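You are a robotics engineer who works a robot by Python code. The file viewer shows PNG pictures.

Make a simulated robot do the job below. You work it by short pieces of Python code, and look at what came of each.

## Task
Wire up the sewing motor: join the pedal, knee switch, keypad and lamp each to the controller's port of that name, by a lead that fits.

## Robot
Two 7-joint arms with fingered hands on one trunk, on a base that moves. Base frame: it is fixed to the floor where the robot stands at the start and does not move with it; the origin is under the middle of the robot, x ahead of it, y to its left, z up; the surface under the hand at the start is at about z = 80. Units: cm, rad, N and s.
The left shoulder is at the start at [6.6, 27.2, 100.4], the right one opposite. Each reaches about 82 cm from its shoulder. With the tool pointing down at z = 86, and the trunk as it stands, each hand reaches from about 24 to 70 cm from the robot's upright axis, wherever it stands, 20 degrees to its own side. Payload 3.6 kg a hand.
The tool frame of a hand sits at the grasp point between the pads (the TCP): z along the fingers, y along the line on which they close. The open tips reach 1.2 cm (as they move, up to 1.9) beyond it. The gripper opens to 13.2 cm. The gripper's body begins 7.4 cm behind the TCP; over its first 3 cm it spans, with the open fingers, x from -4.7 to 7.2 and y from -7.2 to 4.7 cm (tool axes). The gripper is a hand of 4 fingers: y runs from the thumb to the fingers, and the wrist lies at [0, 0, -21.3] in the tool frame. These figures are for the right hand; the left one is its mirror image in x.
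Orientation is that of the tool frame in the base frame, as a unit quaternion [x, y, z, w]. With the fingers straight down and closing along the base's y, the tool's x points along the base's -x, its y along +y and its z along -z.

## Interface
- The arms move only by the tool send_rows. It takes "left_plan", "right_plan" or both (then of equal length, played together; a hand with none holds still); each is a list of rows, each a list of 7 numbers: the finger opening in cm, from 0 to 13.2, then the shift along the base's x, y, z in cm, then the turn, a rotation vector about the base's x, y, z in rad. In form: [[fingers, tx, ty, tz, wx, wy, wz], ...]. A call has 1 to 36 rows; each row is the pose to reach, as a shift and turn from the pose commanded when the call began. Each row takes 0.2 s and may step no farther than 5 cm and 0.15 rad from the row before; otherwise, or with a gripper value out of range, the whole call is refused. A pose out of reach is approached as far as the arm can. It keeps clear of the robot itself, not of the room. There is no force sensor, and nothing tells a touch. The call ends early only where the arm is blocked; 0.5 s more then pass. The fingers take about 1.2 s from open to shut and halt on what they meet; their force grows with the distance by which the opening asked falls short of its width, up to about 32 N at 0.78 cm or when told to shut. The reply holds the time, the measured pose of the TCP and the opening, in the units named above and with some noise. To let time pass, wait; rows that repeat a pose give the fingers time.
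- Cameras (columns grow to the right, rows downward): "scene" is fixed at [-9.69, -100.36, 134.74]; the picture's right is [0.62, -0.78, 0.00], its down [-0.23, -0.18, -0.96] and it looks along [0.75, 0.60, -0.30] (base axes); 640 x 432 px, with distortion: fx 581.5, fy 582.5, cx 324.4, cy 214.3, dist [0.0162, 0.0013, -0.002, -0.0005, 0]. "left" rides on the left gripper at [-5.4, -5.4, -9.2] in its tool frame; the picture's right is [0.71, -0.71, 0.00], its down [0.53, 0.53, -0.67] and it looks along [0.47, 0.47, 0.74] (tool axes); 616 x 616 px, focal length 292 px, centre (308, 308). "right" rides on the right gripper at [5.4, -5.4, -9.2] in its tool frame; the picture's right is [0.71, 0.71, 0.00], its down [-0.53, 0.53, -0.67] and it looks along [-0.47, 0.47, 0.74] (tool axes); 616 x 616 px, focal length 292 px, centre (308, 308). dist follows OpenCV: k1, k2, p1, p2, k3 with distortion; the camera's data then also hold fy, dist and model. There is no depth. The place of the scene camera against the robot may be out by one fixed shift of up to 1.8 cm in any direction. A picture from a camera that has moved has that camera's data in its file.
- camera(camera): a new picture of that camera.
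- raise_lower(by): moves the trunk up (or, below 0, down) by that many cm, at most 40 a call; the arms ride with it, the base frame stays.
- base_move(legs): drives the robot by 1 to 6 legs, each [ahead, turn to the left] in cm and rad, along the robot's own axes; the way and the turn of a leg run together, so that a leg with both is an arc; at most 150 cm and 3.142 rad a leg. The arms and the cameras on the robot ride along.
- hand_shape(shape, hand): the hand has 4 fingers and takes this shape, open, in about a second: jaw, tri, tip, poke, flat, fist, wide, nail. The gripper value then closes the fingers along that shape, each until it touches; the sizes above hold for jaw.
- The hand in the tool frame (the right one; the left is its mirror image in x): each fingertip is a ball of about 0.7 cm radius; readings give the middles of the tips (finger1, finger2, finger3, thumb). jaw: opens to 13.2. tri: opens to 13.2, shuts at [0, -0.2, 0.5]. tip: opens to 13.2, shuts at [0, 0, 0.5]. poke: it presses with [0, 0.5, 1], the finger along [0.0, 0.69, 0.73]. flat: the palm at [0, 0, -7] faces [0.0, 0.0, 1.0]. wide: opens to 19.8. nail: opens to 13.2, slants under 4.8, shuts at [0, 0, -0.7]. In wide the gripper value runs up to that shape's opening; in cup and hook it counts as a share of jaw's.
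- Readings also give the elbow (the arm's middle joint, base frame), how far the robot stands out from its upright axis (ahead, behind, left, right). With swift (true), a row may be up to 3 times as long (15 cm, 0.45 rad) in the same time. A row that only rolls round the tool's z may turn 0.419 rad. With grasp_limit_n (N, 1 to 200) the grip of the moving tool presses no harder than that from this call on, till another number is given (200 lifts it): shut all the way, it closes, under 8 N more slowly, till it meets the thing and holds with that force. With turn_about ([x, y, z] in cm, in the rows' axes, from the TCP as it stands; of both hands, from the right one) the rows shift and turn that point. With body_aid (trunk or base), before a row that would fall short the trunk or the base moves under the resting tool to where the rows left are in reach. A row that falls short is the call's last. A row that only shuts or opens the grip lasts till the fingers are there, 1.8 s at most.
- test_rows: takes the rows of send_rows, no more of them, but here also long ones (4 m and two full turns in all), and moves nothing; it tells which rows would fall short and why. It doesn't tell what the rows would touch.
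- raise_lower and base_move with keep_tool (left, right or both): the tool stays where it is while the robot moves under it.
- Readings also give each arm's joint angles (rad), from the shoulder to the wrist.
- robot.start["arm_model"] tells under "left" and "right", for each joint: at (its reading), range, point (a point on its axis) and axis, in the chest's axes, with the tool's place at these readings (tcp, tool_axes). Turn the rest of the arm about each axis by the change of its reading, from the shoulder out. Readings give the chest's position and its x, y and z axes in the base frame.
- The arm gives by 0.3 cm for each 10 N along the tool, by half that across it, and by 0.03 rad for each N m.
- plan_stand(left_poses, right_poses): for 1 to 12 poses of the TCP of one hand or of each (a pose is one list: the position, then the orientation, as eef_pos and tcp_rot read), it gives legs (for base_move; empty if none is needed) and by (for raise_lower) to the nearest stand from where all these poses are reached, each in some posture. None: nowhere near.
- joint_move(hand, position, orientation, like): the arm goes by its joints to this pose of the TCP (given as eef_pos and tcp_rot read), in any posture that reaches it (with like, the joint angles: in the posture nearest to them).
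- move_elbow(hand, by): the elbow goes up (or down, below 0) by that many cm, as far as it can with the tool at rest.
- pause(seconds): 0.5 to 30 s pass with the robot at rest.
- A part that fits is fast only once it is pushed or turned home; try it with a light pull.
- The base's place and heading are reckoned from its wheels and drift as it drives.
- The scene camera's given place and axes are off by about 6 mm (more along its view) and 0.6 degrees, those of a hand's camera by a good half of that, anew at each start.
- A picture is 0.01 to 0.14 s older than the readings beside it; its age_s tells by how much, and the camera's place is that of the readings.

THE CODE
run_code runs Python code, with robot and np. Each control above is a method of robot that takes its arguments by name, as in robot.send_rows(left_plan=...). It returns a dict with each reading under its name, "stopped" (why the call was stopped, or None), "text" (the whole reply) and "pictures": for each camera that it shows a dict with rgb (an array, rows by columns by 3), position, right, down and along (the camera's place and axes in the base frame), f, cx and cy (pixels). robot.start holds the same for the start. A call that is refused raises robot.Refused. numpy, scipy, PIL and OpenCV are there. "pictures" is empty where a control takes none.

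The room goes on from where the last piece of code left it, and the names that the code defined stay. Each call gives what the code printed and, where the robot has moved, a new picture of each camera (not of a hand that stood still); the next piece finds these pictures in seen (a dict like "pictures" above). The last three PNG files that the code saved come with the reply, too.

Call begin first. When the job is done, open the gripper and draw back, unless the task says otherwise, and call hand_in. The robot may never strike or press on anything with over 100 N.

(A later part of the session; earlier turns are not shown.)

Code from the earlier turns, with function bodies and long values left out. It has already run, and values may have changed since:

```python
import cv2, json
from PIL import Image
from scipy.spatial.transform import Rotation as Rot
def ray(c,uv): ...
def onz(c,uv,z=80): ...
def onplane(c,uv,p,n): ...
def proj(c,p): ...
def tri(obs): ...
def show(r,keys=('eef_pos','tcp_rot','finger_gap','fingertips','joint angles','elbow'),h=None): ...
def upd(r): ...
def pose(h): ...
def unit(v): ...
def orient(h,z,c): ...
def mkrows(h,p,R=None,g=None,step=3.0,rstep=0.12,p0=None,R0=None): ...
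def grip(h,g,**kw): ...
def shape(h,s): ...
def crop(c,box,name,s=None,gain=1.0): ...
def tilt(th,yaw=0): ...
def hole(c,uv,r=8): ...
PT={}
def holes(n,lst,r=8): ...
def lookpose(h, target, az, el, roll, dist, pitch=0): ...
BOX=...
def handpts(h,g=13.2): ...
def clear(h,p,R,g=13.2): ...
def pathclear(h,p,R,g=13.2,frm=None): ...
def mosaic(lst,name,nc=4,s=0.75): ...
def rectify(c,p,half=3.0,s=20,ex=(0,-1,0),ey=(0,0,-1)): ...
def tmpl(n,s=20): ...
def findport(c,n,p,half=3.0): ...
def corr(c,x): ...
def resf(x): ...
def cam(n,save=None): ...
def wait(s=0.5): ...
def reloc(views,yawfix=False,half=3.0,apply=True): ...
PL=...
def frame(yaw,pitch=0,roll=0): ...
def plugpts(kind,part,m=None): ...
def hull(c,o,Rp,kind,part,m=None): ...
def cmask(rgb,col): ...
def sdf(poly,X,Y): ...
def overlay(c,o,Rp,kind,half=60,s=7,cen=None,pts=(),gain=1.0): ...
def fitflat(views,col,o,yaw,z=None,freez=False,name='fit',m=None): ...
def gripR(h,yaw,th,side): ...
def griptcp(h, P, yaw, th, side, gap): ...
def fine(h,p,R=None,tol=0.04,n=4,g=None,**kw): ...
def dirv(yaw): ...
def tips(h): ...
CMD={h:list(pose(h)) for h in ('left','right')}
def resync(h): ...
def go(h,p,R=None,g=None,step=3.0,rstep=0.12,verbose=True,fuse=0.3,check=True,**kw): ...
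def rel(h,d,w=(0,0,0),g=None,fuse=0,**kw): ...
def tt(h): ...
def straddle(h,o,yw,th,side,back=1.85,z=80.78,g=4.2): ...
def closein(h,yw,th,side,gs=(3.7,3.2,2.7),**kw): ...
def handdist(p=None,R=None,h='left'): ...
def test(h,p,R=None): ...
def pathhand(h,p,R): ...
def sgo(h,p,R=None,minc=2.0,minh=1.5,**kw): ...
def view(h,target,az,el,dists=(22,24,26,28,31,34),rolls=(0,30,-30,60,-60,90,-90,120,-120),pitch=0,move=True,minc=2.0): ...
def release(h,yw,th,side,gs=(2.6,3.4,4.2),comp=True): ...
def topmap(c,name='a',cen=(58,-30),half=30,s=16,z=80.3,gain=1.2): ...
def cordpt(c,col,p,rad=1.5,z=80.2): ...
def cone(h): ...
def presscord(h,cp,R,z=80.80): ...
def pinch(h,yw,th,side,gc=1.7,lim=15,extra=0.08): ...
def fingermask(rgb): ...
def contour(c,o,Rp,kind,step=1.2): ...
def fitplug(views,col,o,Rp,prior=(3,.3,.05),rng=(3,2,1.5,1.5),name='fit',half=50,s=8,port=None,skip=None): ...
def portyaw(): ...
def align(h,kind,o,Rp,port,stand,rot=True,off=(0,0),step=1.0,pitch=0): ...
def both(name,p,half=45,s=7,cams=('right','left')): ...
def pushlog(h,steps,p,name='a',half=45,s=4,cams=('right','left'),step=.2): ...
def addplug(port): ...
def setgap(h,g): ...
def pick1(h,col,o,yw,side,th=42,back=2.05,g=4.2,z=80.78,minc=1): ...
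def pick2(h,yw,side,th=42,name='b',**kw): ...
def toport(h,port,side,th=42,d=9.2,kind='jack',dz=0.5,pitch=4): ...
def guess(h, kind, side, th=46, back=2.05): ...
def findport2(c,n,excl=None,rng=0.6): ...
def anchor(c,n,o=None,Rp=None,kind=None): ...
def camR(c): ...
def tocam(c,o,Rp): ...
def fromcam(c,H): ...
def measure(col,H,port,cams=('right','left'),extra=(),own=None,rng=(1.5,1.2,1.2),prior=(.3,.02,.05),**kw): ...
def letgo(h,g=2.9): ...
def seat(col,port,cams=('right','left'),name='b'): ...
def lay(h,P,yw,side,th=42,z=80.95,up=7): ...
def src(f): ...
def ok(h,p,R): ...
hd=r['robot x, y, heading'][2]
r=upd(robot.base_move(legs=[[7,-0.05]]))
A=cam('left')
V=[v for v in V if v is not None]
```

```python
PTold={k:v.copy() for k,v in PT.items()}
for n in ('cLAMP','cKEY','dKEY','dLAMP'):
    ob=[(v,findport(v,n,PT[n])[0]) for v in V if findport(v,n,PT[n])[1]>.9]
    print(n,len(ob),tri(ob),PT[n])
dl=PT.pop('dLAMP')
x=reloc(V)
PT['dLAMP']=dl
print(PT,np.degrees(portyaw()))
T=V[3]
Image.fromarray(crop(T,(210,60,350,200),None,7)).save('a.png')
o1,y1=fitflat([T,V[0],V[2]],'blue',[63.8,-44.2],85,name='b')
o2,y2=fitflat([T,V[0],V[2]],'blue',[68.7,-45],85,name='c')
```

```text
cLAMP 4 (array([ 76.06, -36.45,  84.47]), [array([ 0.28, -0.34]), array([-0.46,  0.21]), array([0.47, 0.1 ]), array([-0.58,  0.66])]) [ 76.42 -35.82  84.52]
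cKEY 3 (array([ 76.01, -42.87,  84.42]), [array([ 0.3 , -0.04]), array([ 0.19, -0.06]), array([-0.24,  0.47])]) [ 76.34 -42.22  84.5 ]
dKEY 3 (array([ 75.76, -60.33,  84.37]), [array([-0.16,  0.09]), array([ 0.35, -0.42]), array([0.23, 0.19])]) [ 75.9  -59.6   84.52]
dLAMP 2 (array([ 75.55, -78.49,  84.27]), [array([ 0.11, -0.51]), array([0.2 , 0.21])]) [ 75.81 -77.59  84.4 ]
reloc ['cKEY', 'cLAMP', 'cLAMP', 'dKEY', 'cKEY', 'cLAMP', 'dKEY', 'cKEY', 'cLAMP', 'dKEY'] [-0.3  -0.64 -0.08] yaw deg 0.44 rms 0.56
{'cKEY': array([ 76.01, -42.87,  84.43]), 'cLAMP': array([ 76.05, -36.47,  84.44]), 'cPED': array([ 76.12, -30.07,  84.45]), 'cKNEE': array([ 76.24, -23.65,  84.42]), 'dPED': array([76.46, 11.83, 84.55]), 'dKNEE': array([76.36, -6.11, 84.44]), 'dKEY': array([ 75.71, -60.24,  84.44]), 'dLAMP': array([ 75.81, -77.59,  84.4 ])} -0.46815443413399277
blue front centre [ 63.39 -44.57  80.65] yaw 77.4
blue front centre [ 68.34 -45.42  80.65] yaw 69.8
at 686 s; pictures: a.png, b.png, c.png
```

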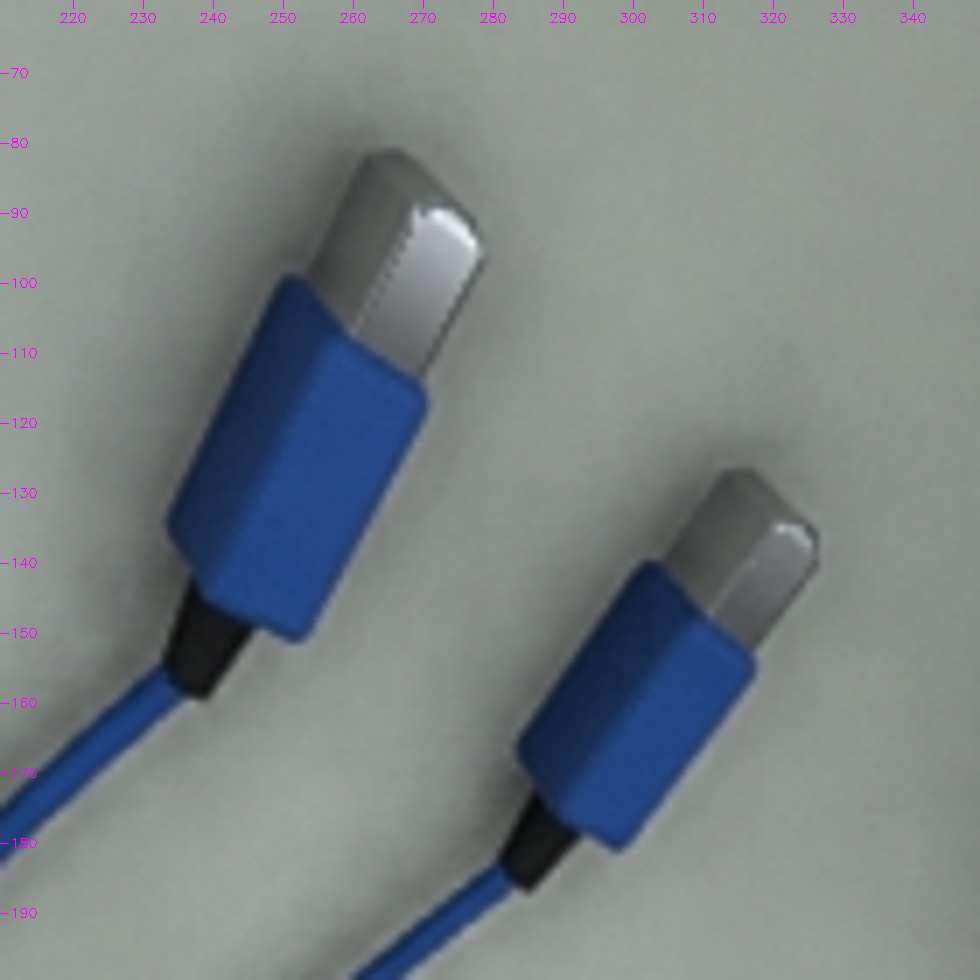

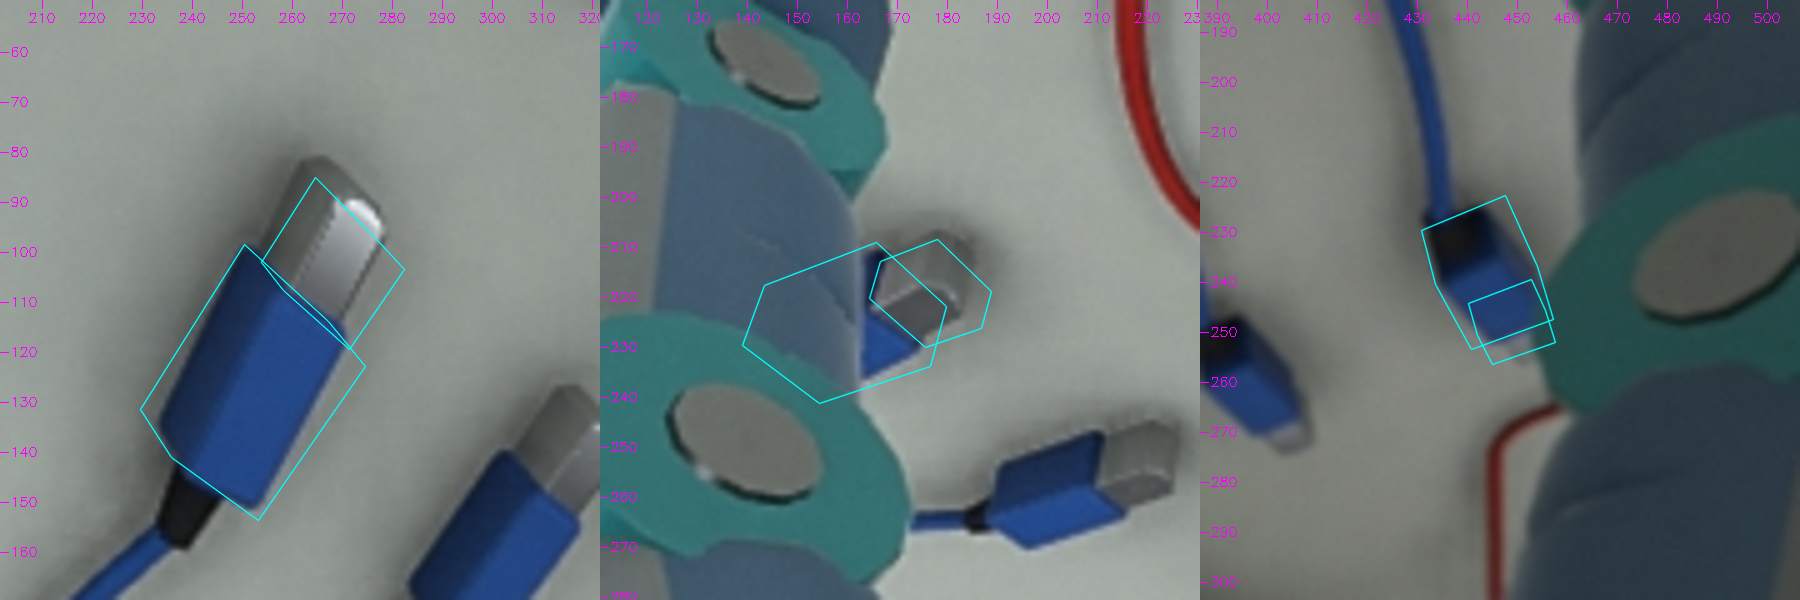

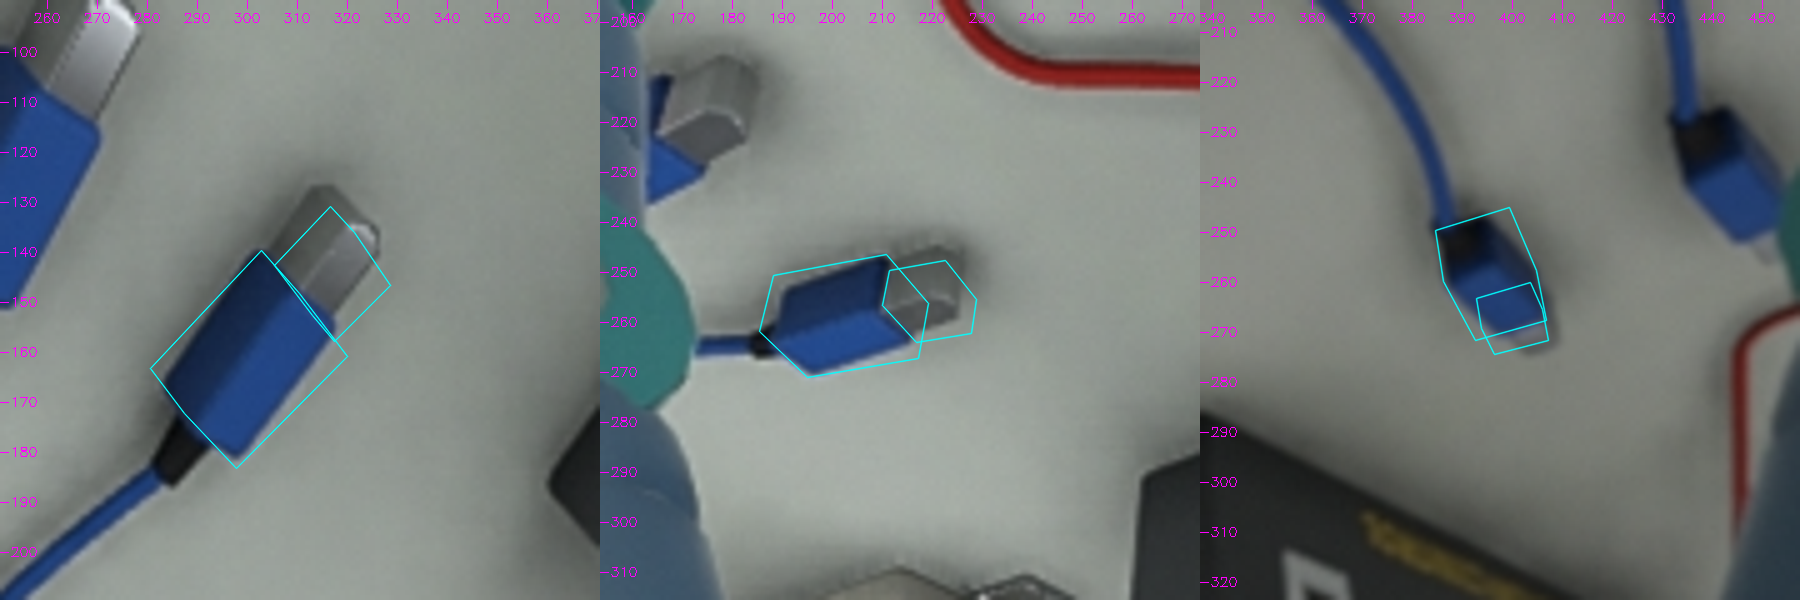

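```python
PT['dLAMP']=np.array([75.57,-78.45,84.35])
AX=frame(portyaw()).apply([1,0,0])
print(sgo('right',[52,-76,102]))
tg=[65.8,-45.5,80.6]
W=[]
for az,el,ds in ((-10,88,(14,15,16,18)),(-10,45,(16,18,20,22)),(-85,35,(18,20,22,24,26)),(-50,55,(15,16,18,20))):
    W.append(view('left',tg,az,el,dists=ds,minc=1.5))
W=[w for w in W if w is not None]
mosaic([crop(w,(208,208,408,408),None,4) for w in W],'a',2,1)
```

```text
right at [ 51.79 -75.9  101.92] err [-0.21  0.1  -0.08] rot err 0.005 gap 13.08 j [ 2.16  1.51 -1.39  2.    2.07 -1.45 -0.47]
True
view 18 120 [ 65.87 -45.14  86.65]
view 20 0 [ 59.9  -44.46  85.99]
view 20 0 [ 65.2  -38.69  84.87]
view 16 0 [ 64.08 -43.45  83.67]
at 700 s; pictures: scene, right, left, a.png
```

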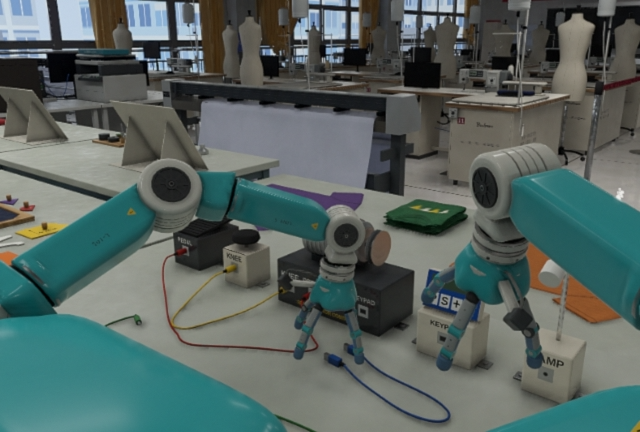

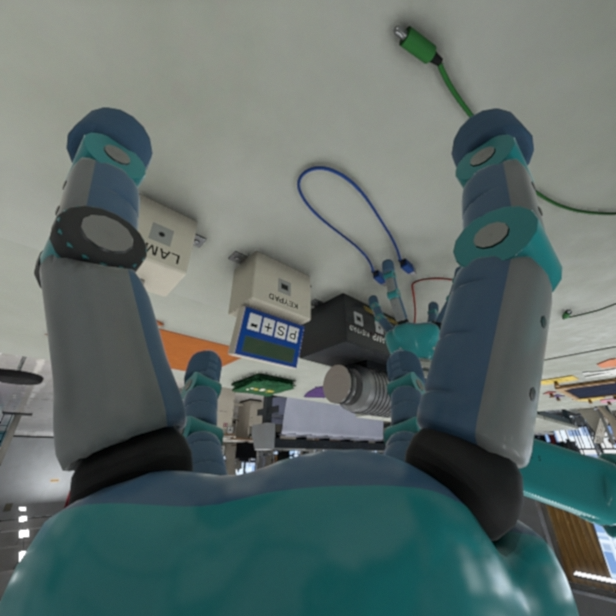

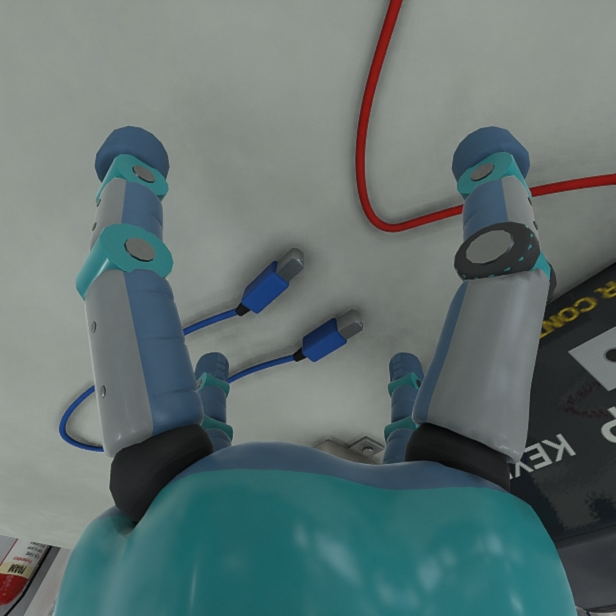

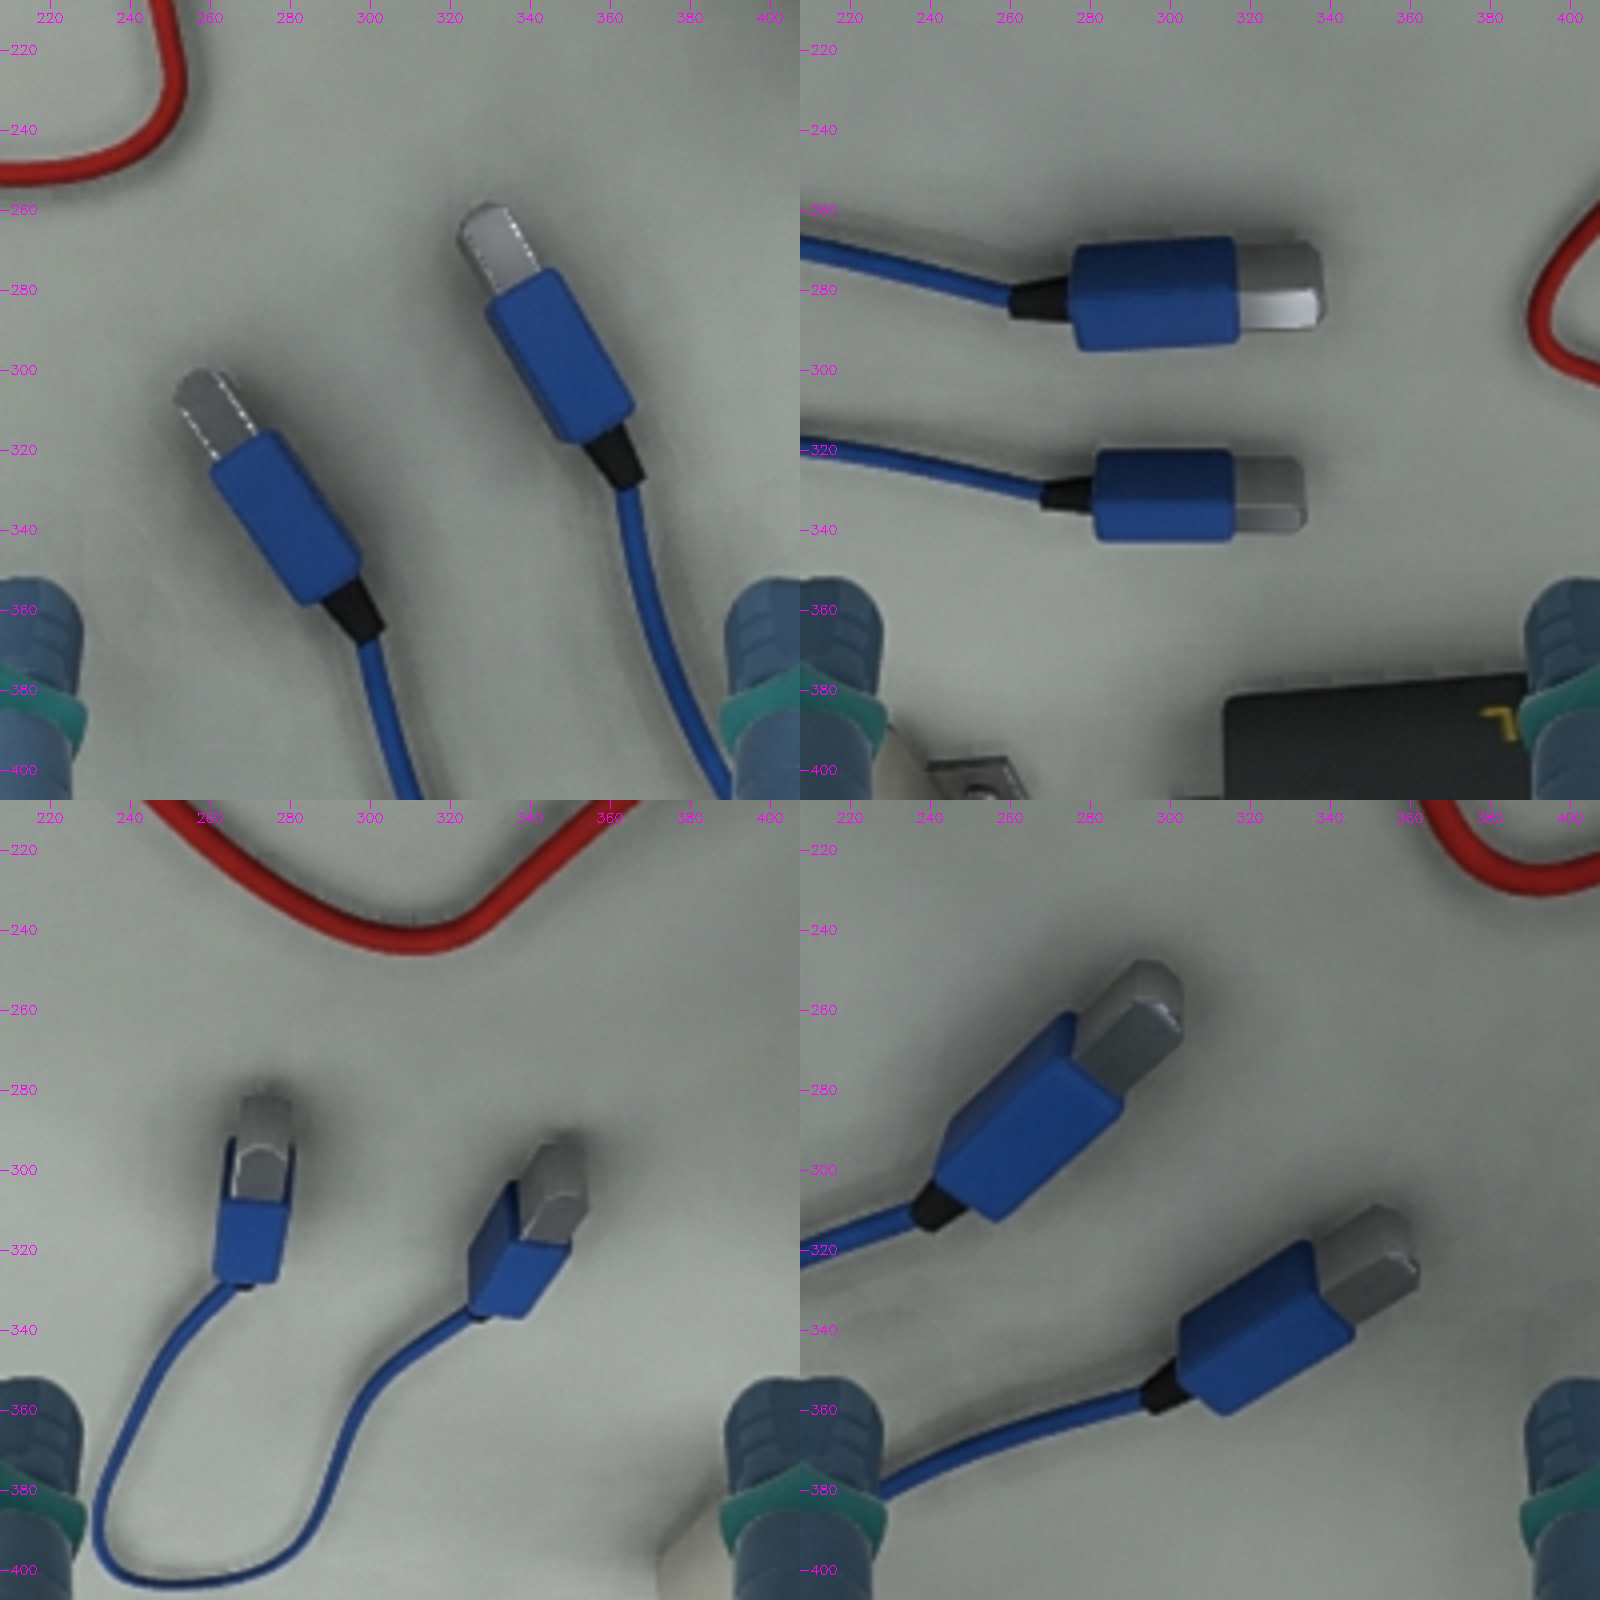

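```python
_plugpts_old=plugpts
def plugpts(kind,part,m=None):
    m=m or PL[kind]
    if kind!='rj': return _plugpts_old(kind,part,m)
    if part=='body':
        e=m.get('e',.06);P=[]
        for x,sx in ((-m['L'],1),(0,-1)):
            for y in (-1,1):
                for z in (-1,1):
                    P+=[[x,y*(m['w']-e),z*(m['h']-e)],[x+sx*e,y*m['w'],z*(m['h']-e)],[x+sx*e,y*(m['w']-e),z*m['h']]]
        return np.array(P)
    ch=m.get('ch',.2);cl=m.get('cl',.2)
    return np.array([[x,y*(m['pw']-d),z*(m['ph']-d)] for x,d in ((0,0),(m['pl']-cl,0),(m['pl'],ch)) for y in (-1,1) for z in (-1,1)])
PL['rj']=dict(L=2.4,w=.7,h=.55,pl=1.35,pw=.58,ph=.4,ch=.15,cl=.2,e=.05)
RX=lambda a:Rot.from_rotvec([np.radians(a),0,0])
_fm_old=fingermask
def fingermask(rgb):
    f=cv2.GaussianBlur(rgb.astype(np.float32),(0,0),.6)+3;r,g,b=f[...,0],f[...,1],f[...,2];s=r+g+b
    return _fm_old(rgb)
w=W[1];print([w['rgb'][v,u] for u,v in ((295,288),(295,274),(328,285),(328,274),(215,365),(215,385),(130,160),(270,283))])
w=cam('right');print([w['rgb'][v,u] for u,v in ((110,130),(100,190),(205,362))],V[2]['rgb'][241,447],V[2]['rgb'][260,398])
OB=[]
for o,y in (([63.45,-44.5,80.7],80),([68.4,-45.3,80.7],76)):
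    oo,Rp=fitplug(W,'blue',o,frame(np.radians(y))*RX(90),rng=(4,3,2,1.5),name='a' if y==80 else 'b',half=45,s=6)
    OB.append((oo,Rp))
```

```text
[array([ 32,  61, 114], dtype=uint8), array([18, 33, 62], dtype=uint8), array([153, 159, 163], dtype=uint8), array([66, 69, 68], dtype=uint8), array([42, 62, 78], dtype=uint8), array([38, 75, 79], dtype=uint8), array([ 49, 102, 104], dtype=uint8), array([21, 24, 24], dtype=uint8)]
[array([33, 50, 62], dtype=uint8), array([44, 59, 70], dtype=uint8), array([30, 44, 53], dtype=uint8)] [ 34  61 115] [ 33  60 110]
plug front [ 63.24 -44.5   80.68] tip [ 63.38 -43.16  80.63] yaw 83.9 pitch -2.4 roll 91.8 rms 0.50 [{'body': 32, 'pin': 13}, {'body': 77, 'pin': 44}, {'body': 16, 'pin': 12}, {'body': 92, 'pin': 46}]
plug front [ 68.13 -45.29  80.68] tip [ 68.44 -43.98  80.58] yaw 76.6 pitch -4.3 roll 91.0 rms 0.55 [{'body': 56, 'pin': 18}, {'body': 62, 'pin': 41}, {'body': 12, 'pin': 26}, {'body': 85, 'pin': 44}]
at 700 s; pictures: a.png, b.png
```

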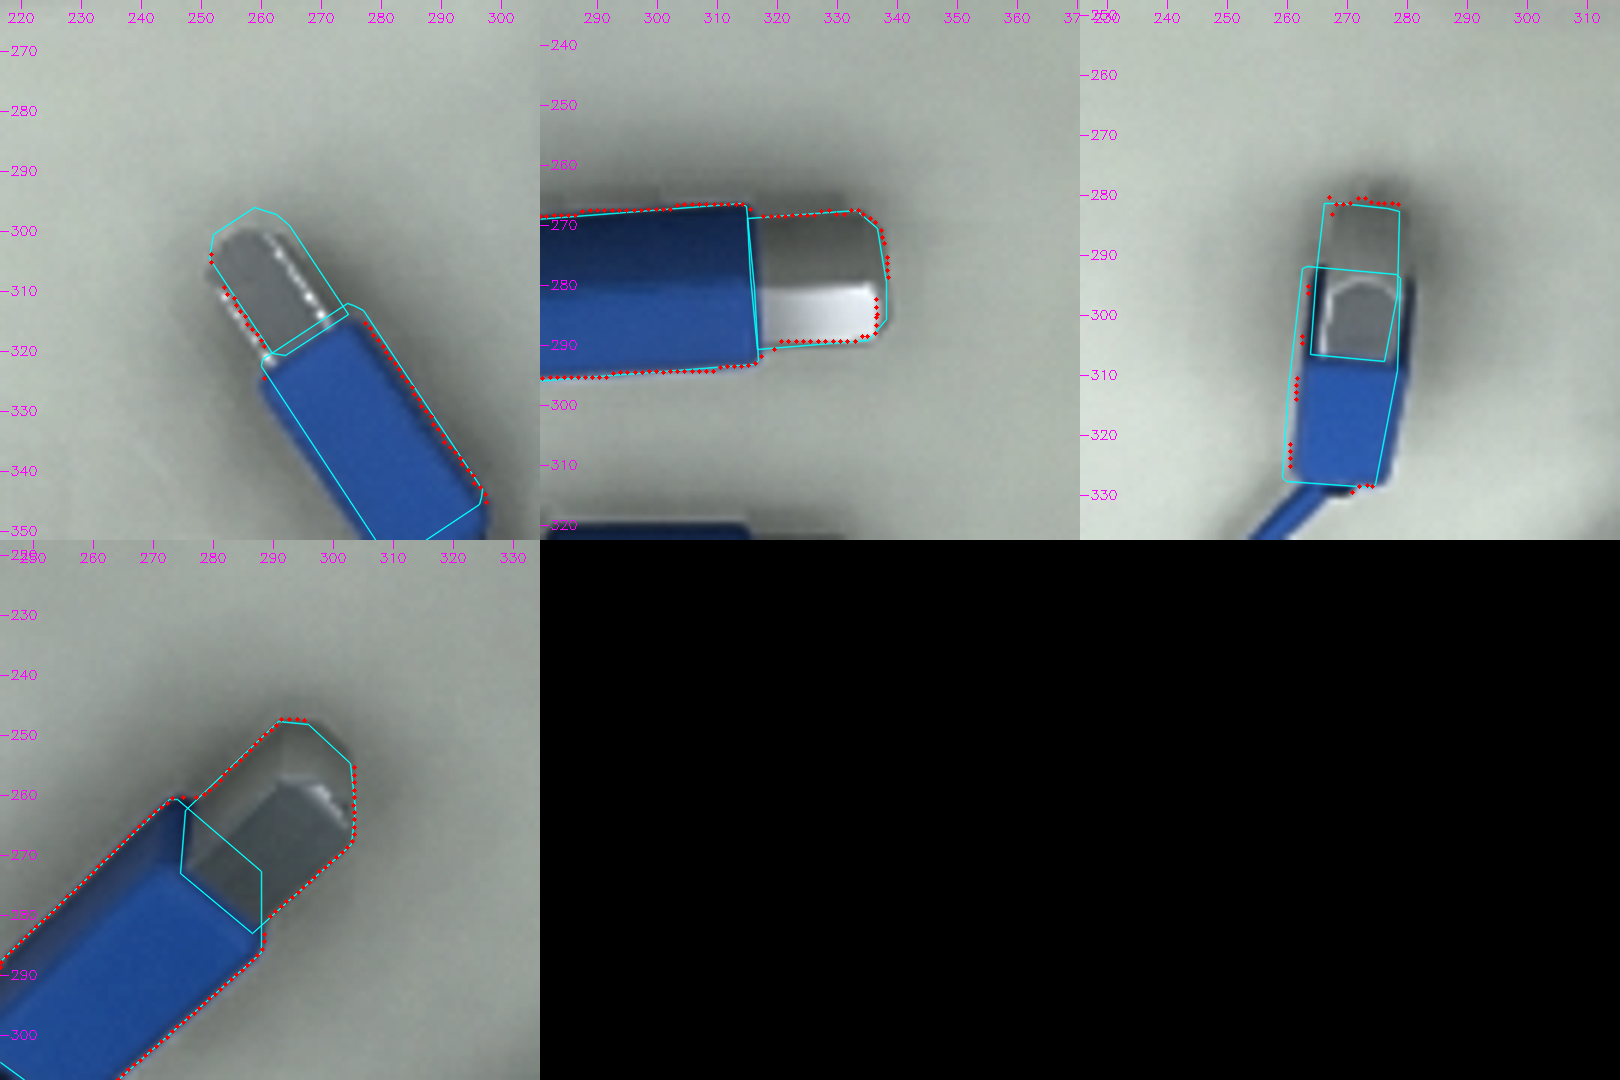

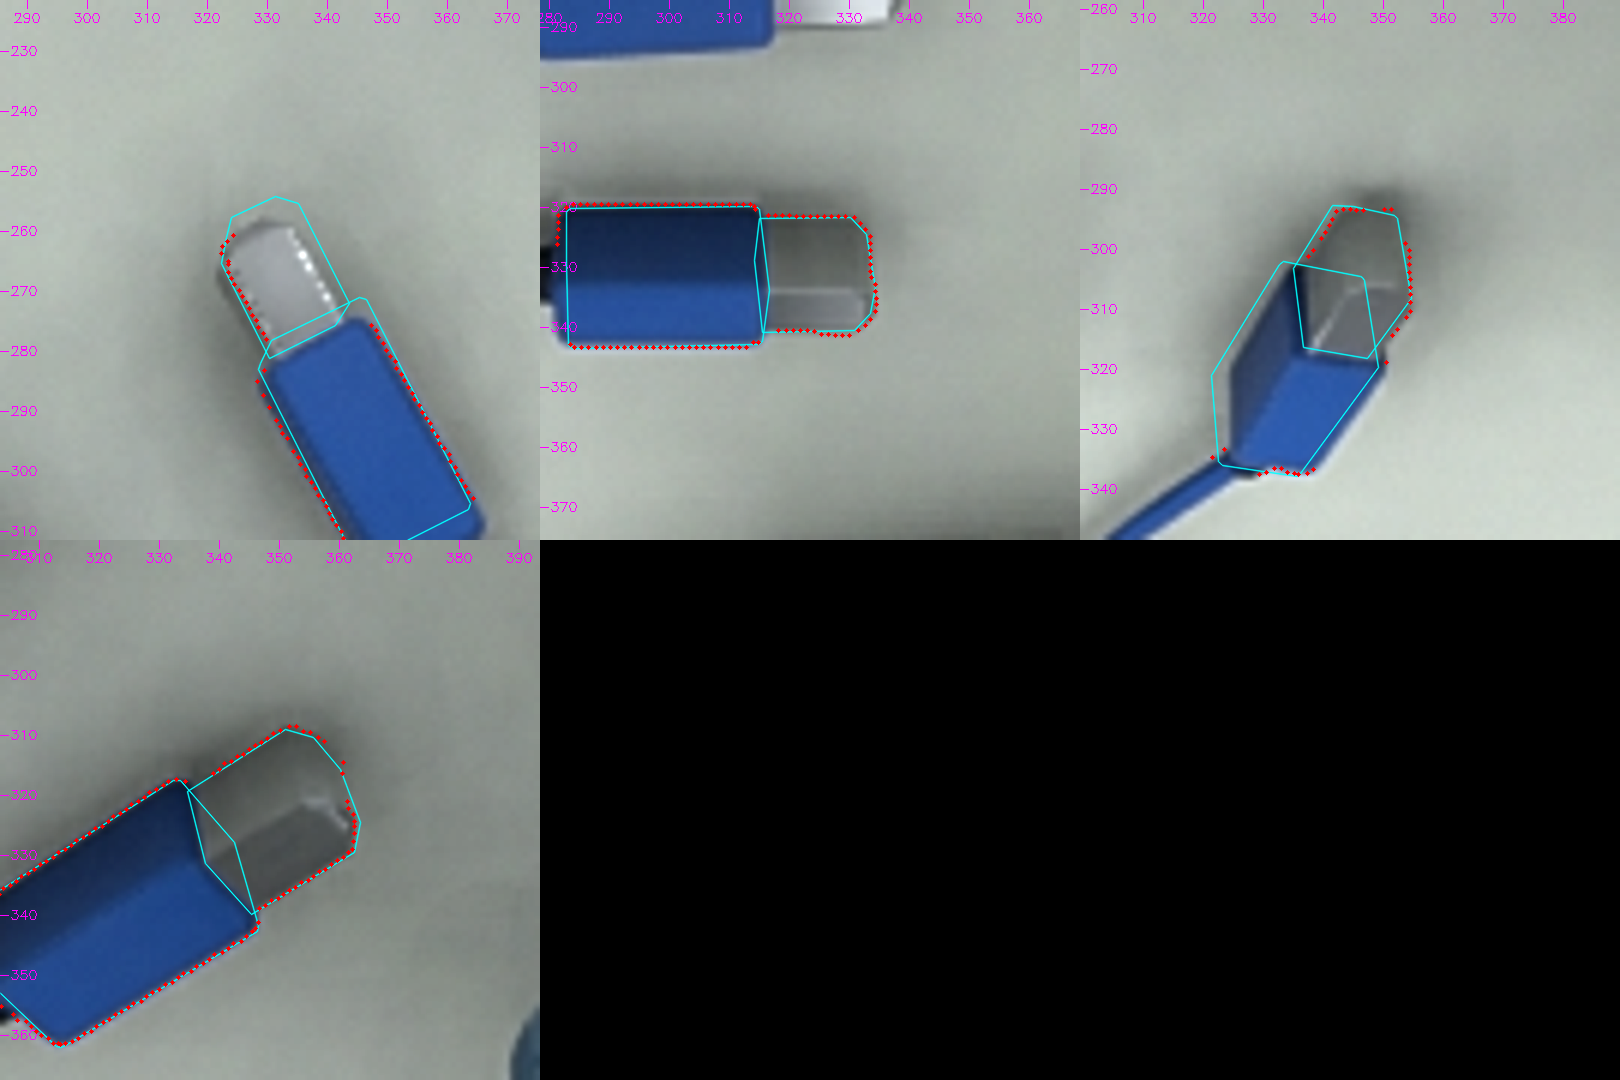

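```python
PL['rj'].update(pl=1.3,L=2.42)
BOX[:]=[(list(np.array(a,float)+[-.35,-.7,0]),list(np.array(b,float)+[-.35,-.7,0])) for a,b in BOX]
rel('left',[0,0,5])
E=view('left',[64,-46,81],-92,25,dists=(30,33,36,40))
setgap('right',4.2)
h='right';yw=83;th=42
p,R=griptcp(h,[63.2,-46,86],yw,th,'R',4.2)
print(sgo(h,p,R))
K=cam(h);E=cam('left')
mosaic([overlay(c,OB[0][0],OB[0][1],'rj',half=60,s=6) for c in (K,E)],'a',2,1)
print(tips(h))
```

```text
left at [ 64.07 -43.24  88.58] err [ 0.01  0.21 -0.1 ] rot err 0.003 gap 13.09 j [ 2.25  0.44 -2.07  1.01 -0.71  1.46  2.21]
view 33 30 [ 64.88 -26.78  89.56]
right at [ 63.37 -44.75  87.8 ] err [0.03 0.15 0.13] rot err 0.005 gap 4.19 j [ 1.68  0.61 -1.22  1.4   1.87 -0.94 -2.72]
True
[[ 65.   -46.08  86.1 ]
 [ 61.36 -45.6   86.17]
 [ 61.61 -42.74  88.74]
 [ 65.6  -43.19  88.7 ]]
at 712 s; pictures: scene, right, left, a.png
```

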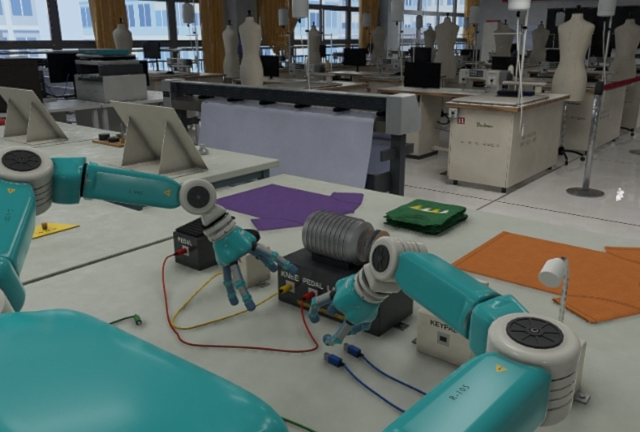

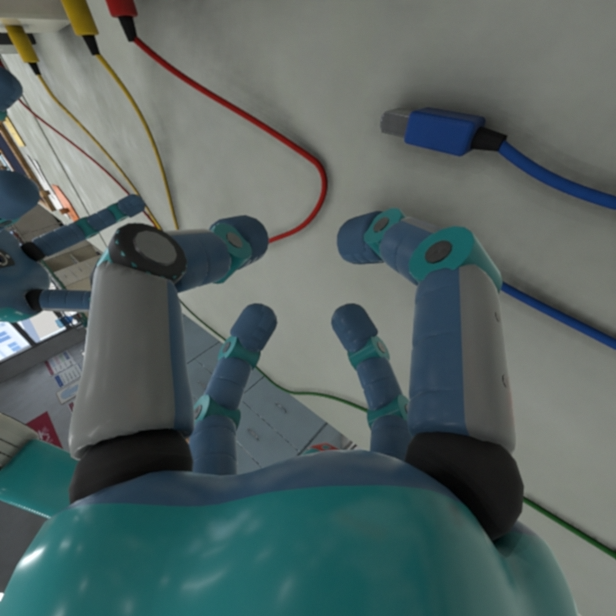

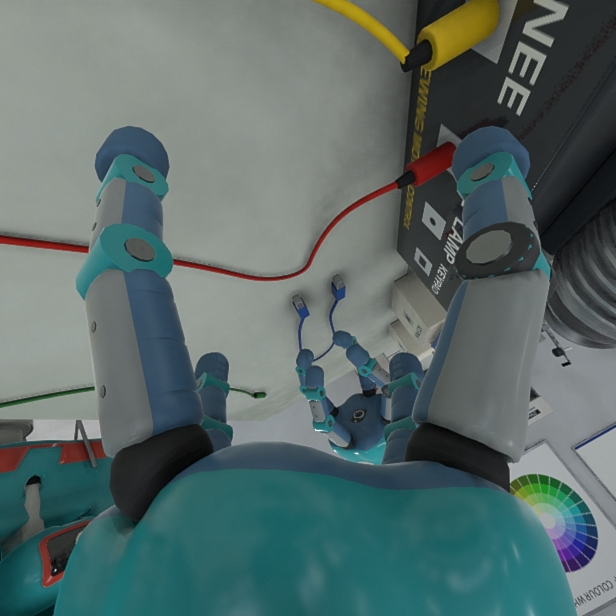

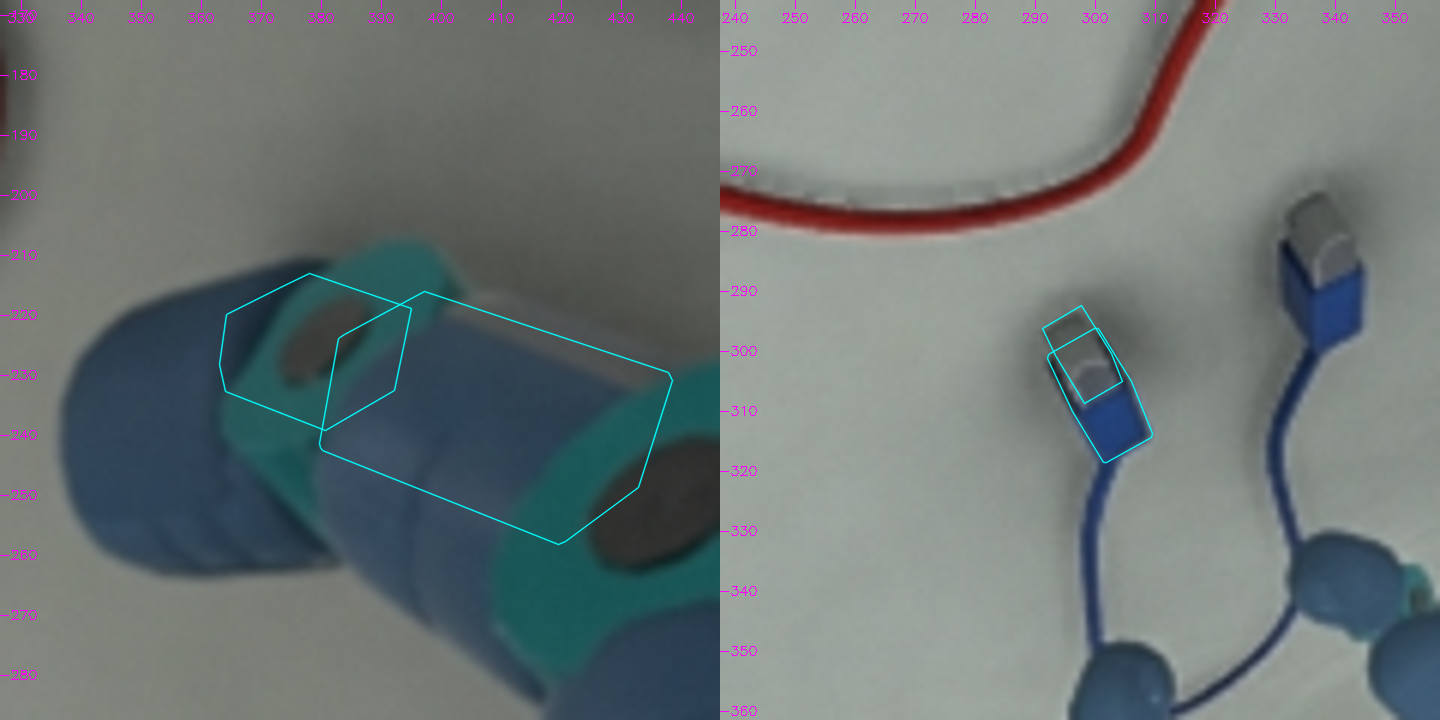

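```python
def tipat(h,P,yw,th,side,g,sgn):
    # sgn=+1: the right rear fingertip goes to P; -1: the left one
    l=dirv(yw+90);half=(g/2+.65)/np.sqrt(2)
    return griptcp(h,np.array(P)+l*half*sgn,yw,th,side,g)
o,Rp=OB[0];cen=o-dirv(yw)*1.25
for z in (84.5,83.2,82.6):
    p,R=tipat(h,[cen[0],cen[1],z],yw,th,'R',4.2,1);go(h,p,R,verbose=False,fuse=.3)
print(tips(h),cen)
K=cam(h);E=cam('left')
mosaic([overlay(K,o,Rp,'rj',half=70,s=6,pts=tips(h),gain=1.3),overlay(E,o,Rp,'rj',half=42,s=10,pts=tips(h),cen=proj(E,cen+[0,0,.7]))],'a',2,1)
```

```text
[[ 62.88 -45.81  82.45]
 [ 59.24 -45.37  82.53]
 [ 59.46 -42.5   85.09]
 [ 63.46 -42.92  85.04]] [ 63.09 -45.74  80.68]
at 715 s; pictures: scene, right, a.png
```

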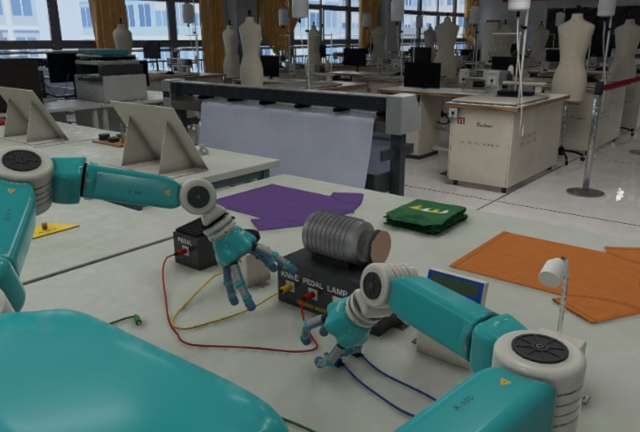

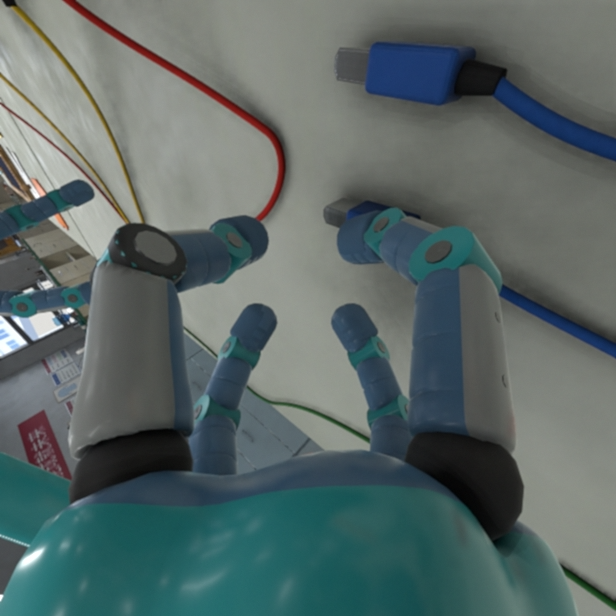

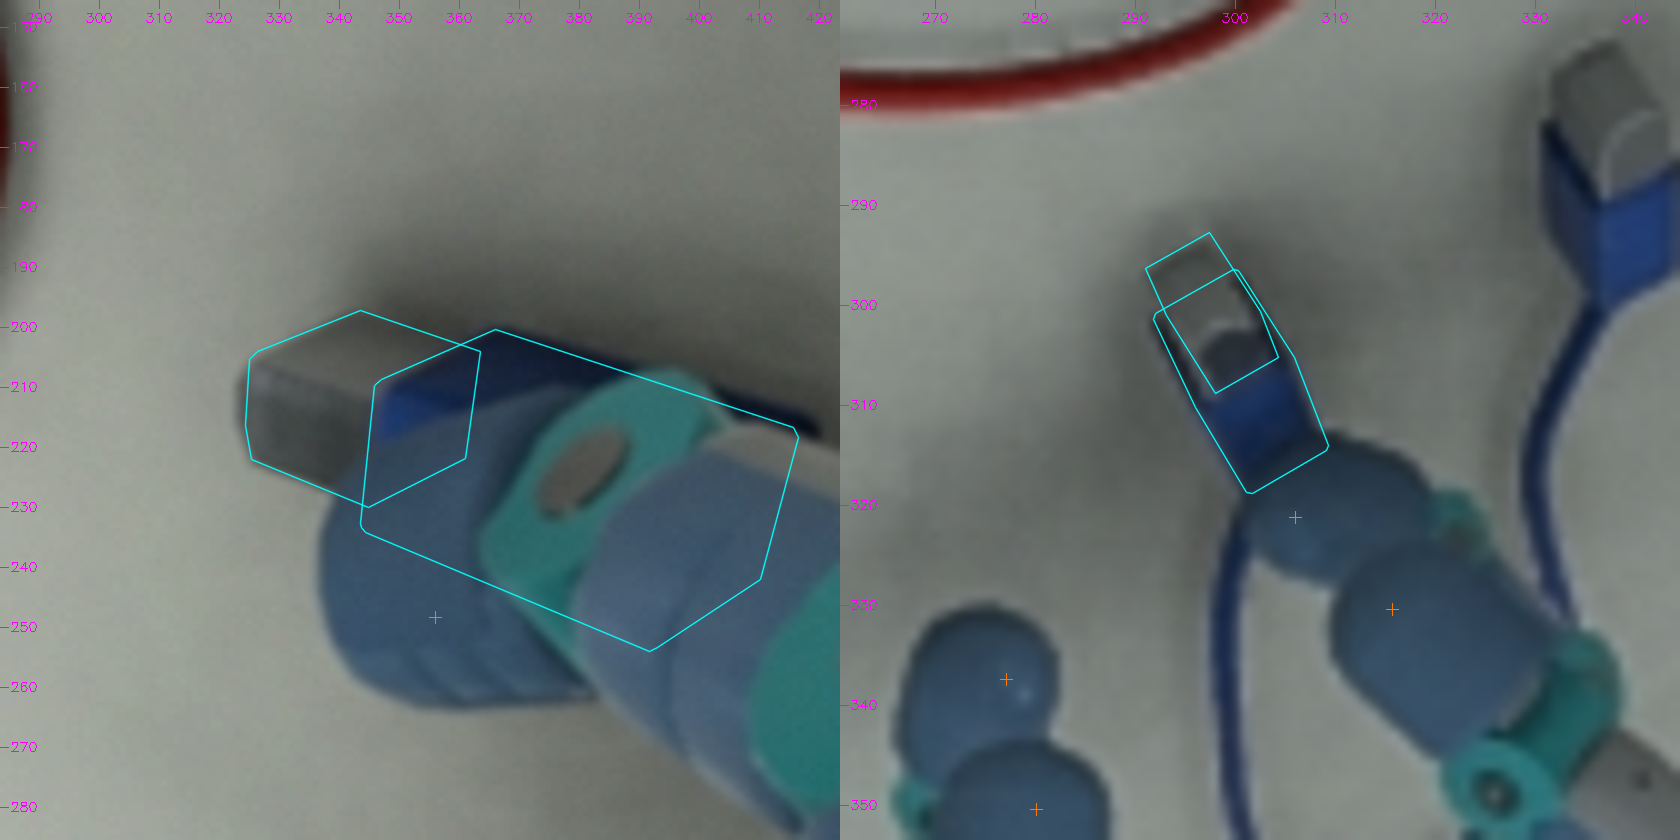

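```python
l=dirv(yw+90);ims=[];ims2=[]
def snap():
    ims.append(overlay(cam('left'),cen+[-.6,0,.3],None,None,half=25,s=7,gain=1.2));ims2.append(overlay(cam(h),cen,None,None,half=58,s=3,gain=1.3,cen=(370,215)))
    print(tips(h)[0],pose(h)[0]-CMD[h][0])
tz=np.mean([ (cam(h),tips(h)[0,2])[1] for _ in range(3)]);print(tz)
rel(h,[0,0,81.98-tz],step=.25,verbose=False);snap()
for d in (.45,.45,.45,.45):
    rel(h,l*d,step=.15,verbose=False);snap()
mosaic([cv2.resize(i,(350,350)) for i in ims+ims2],'a',5,1)
```

```text
82.450537419507
[ 63.01 -45.58  82.3 ] [-0.01  0.06  0.06]
[ 62.65 -45.66  82.09] [ 0.07 -0.02  0.05]
[ 62.09 -45.64  82.19] [-0.04 -0.05  0.15]
[ 61.95 -45.77  82.27] [ 0.12 -0.05  0.22]
[ 61.41 -45.7   81.95] [ 0.01 -0.16 -0.01]
at 721 s; pictures: scene, right, a.png
```

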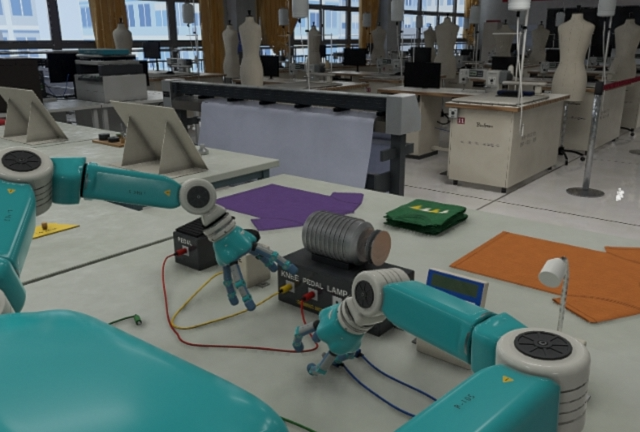

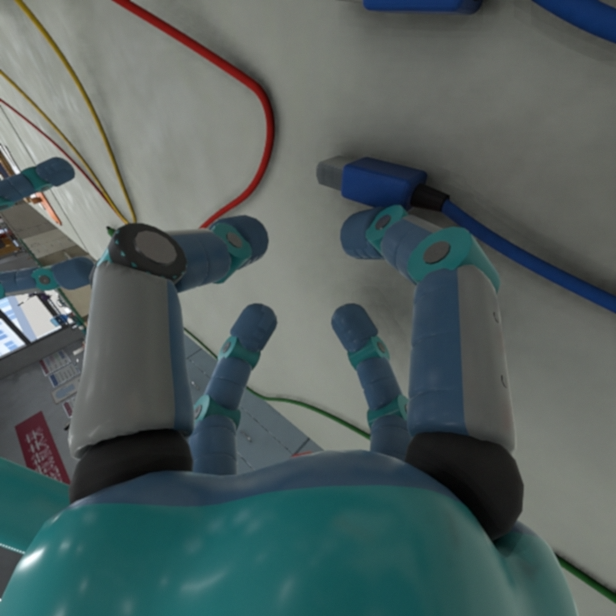

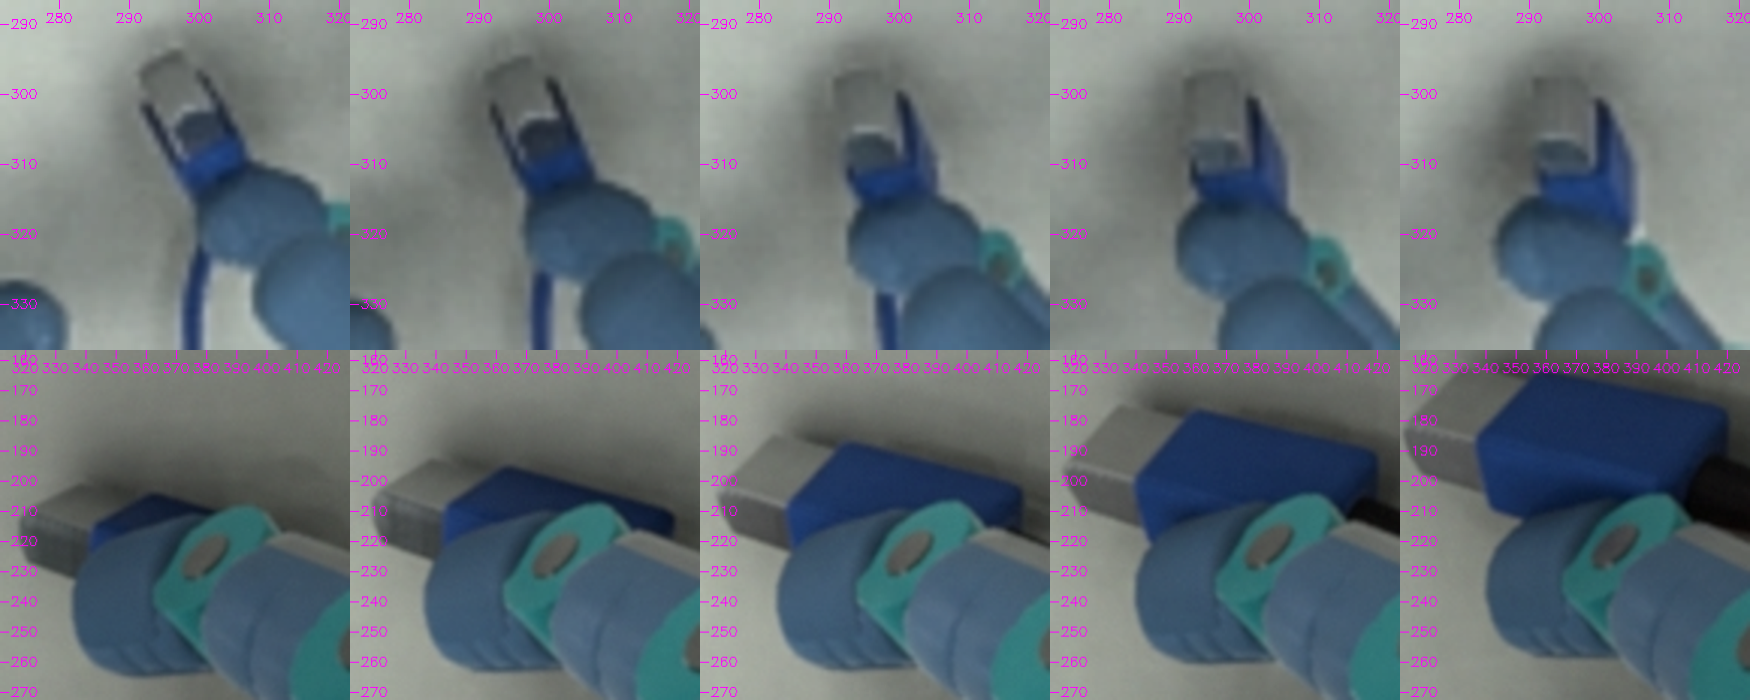

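```python
def tipavg(h,n=4):
    return np.mean([(cam(h),tips(h))[1] for _ in range(n)],0)
K=cam(h);E=cam('left')
o,Rp=fitplug([K,E],'blue',OB[0][0],OB[0][1],rng=(3,2,1.5),name='b',half=50,s=7)
rel(h,[0,0,.8],verbose=False)
yw=Rp.as_euler('ZYX',degrees=True)[0];l=dirv(yw+90);cen=o-dirv(yw)*1.3
piv=np.array([cen[0],cen[1],80])+l*.55
def tipto(h,i,P,n=4,step=.5):
    t=tipavg(h,n)[i];rel(h,np.array(P)-t,step=step,verbose=False)
tipto(h,0,piv-l*2.4+[0,0,2.8]);tipto(h,0,piv-l*2.3+[0,0,1.35]);tipto(h,0,piv-l*2.0+[0,0,1.4])
ims=[];ims2=[];snap()
mosaic([cv2.resize(i,(700,700)) for i in ims+ims2],'a',2,1)
```

```text
plug front [ 63.32 -44.45  80.71] tip [ 63.49 -43.16  80.71] yaw 82.5 pitch -0.1 roll 90.1 rms 0.43 [{'body': 29, 'pin': 57}, {'body': 18, 'pin': 11}]
[ 64.52 -45.99  81.36] [-0.05 -0.15 -0.18]
at 725 s; pictures: scene, right, b.png, a.png
```

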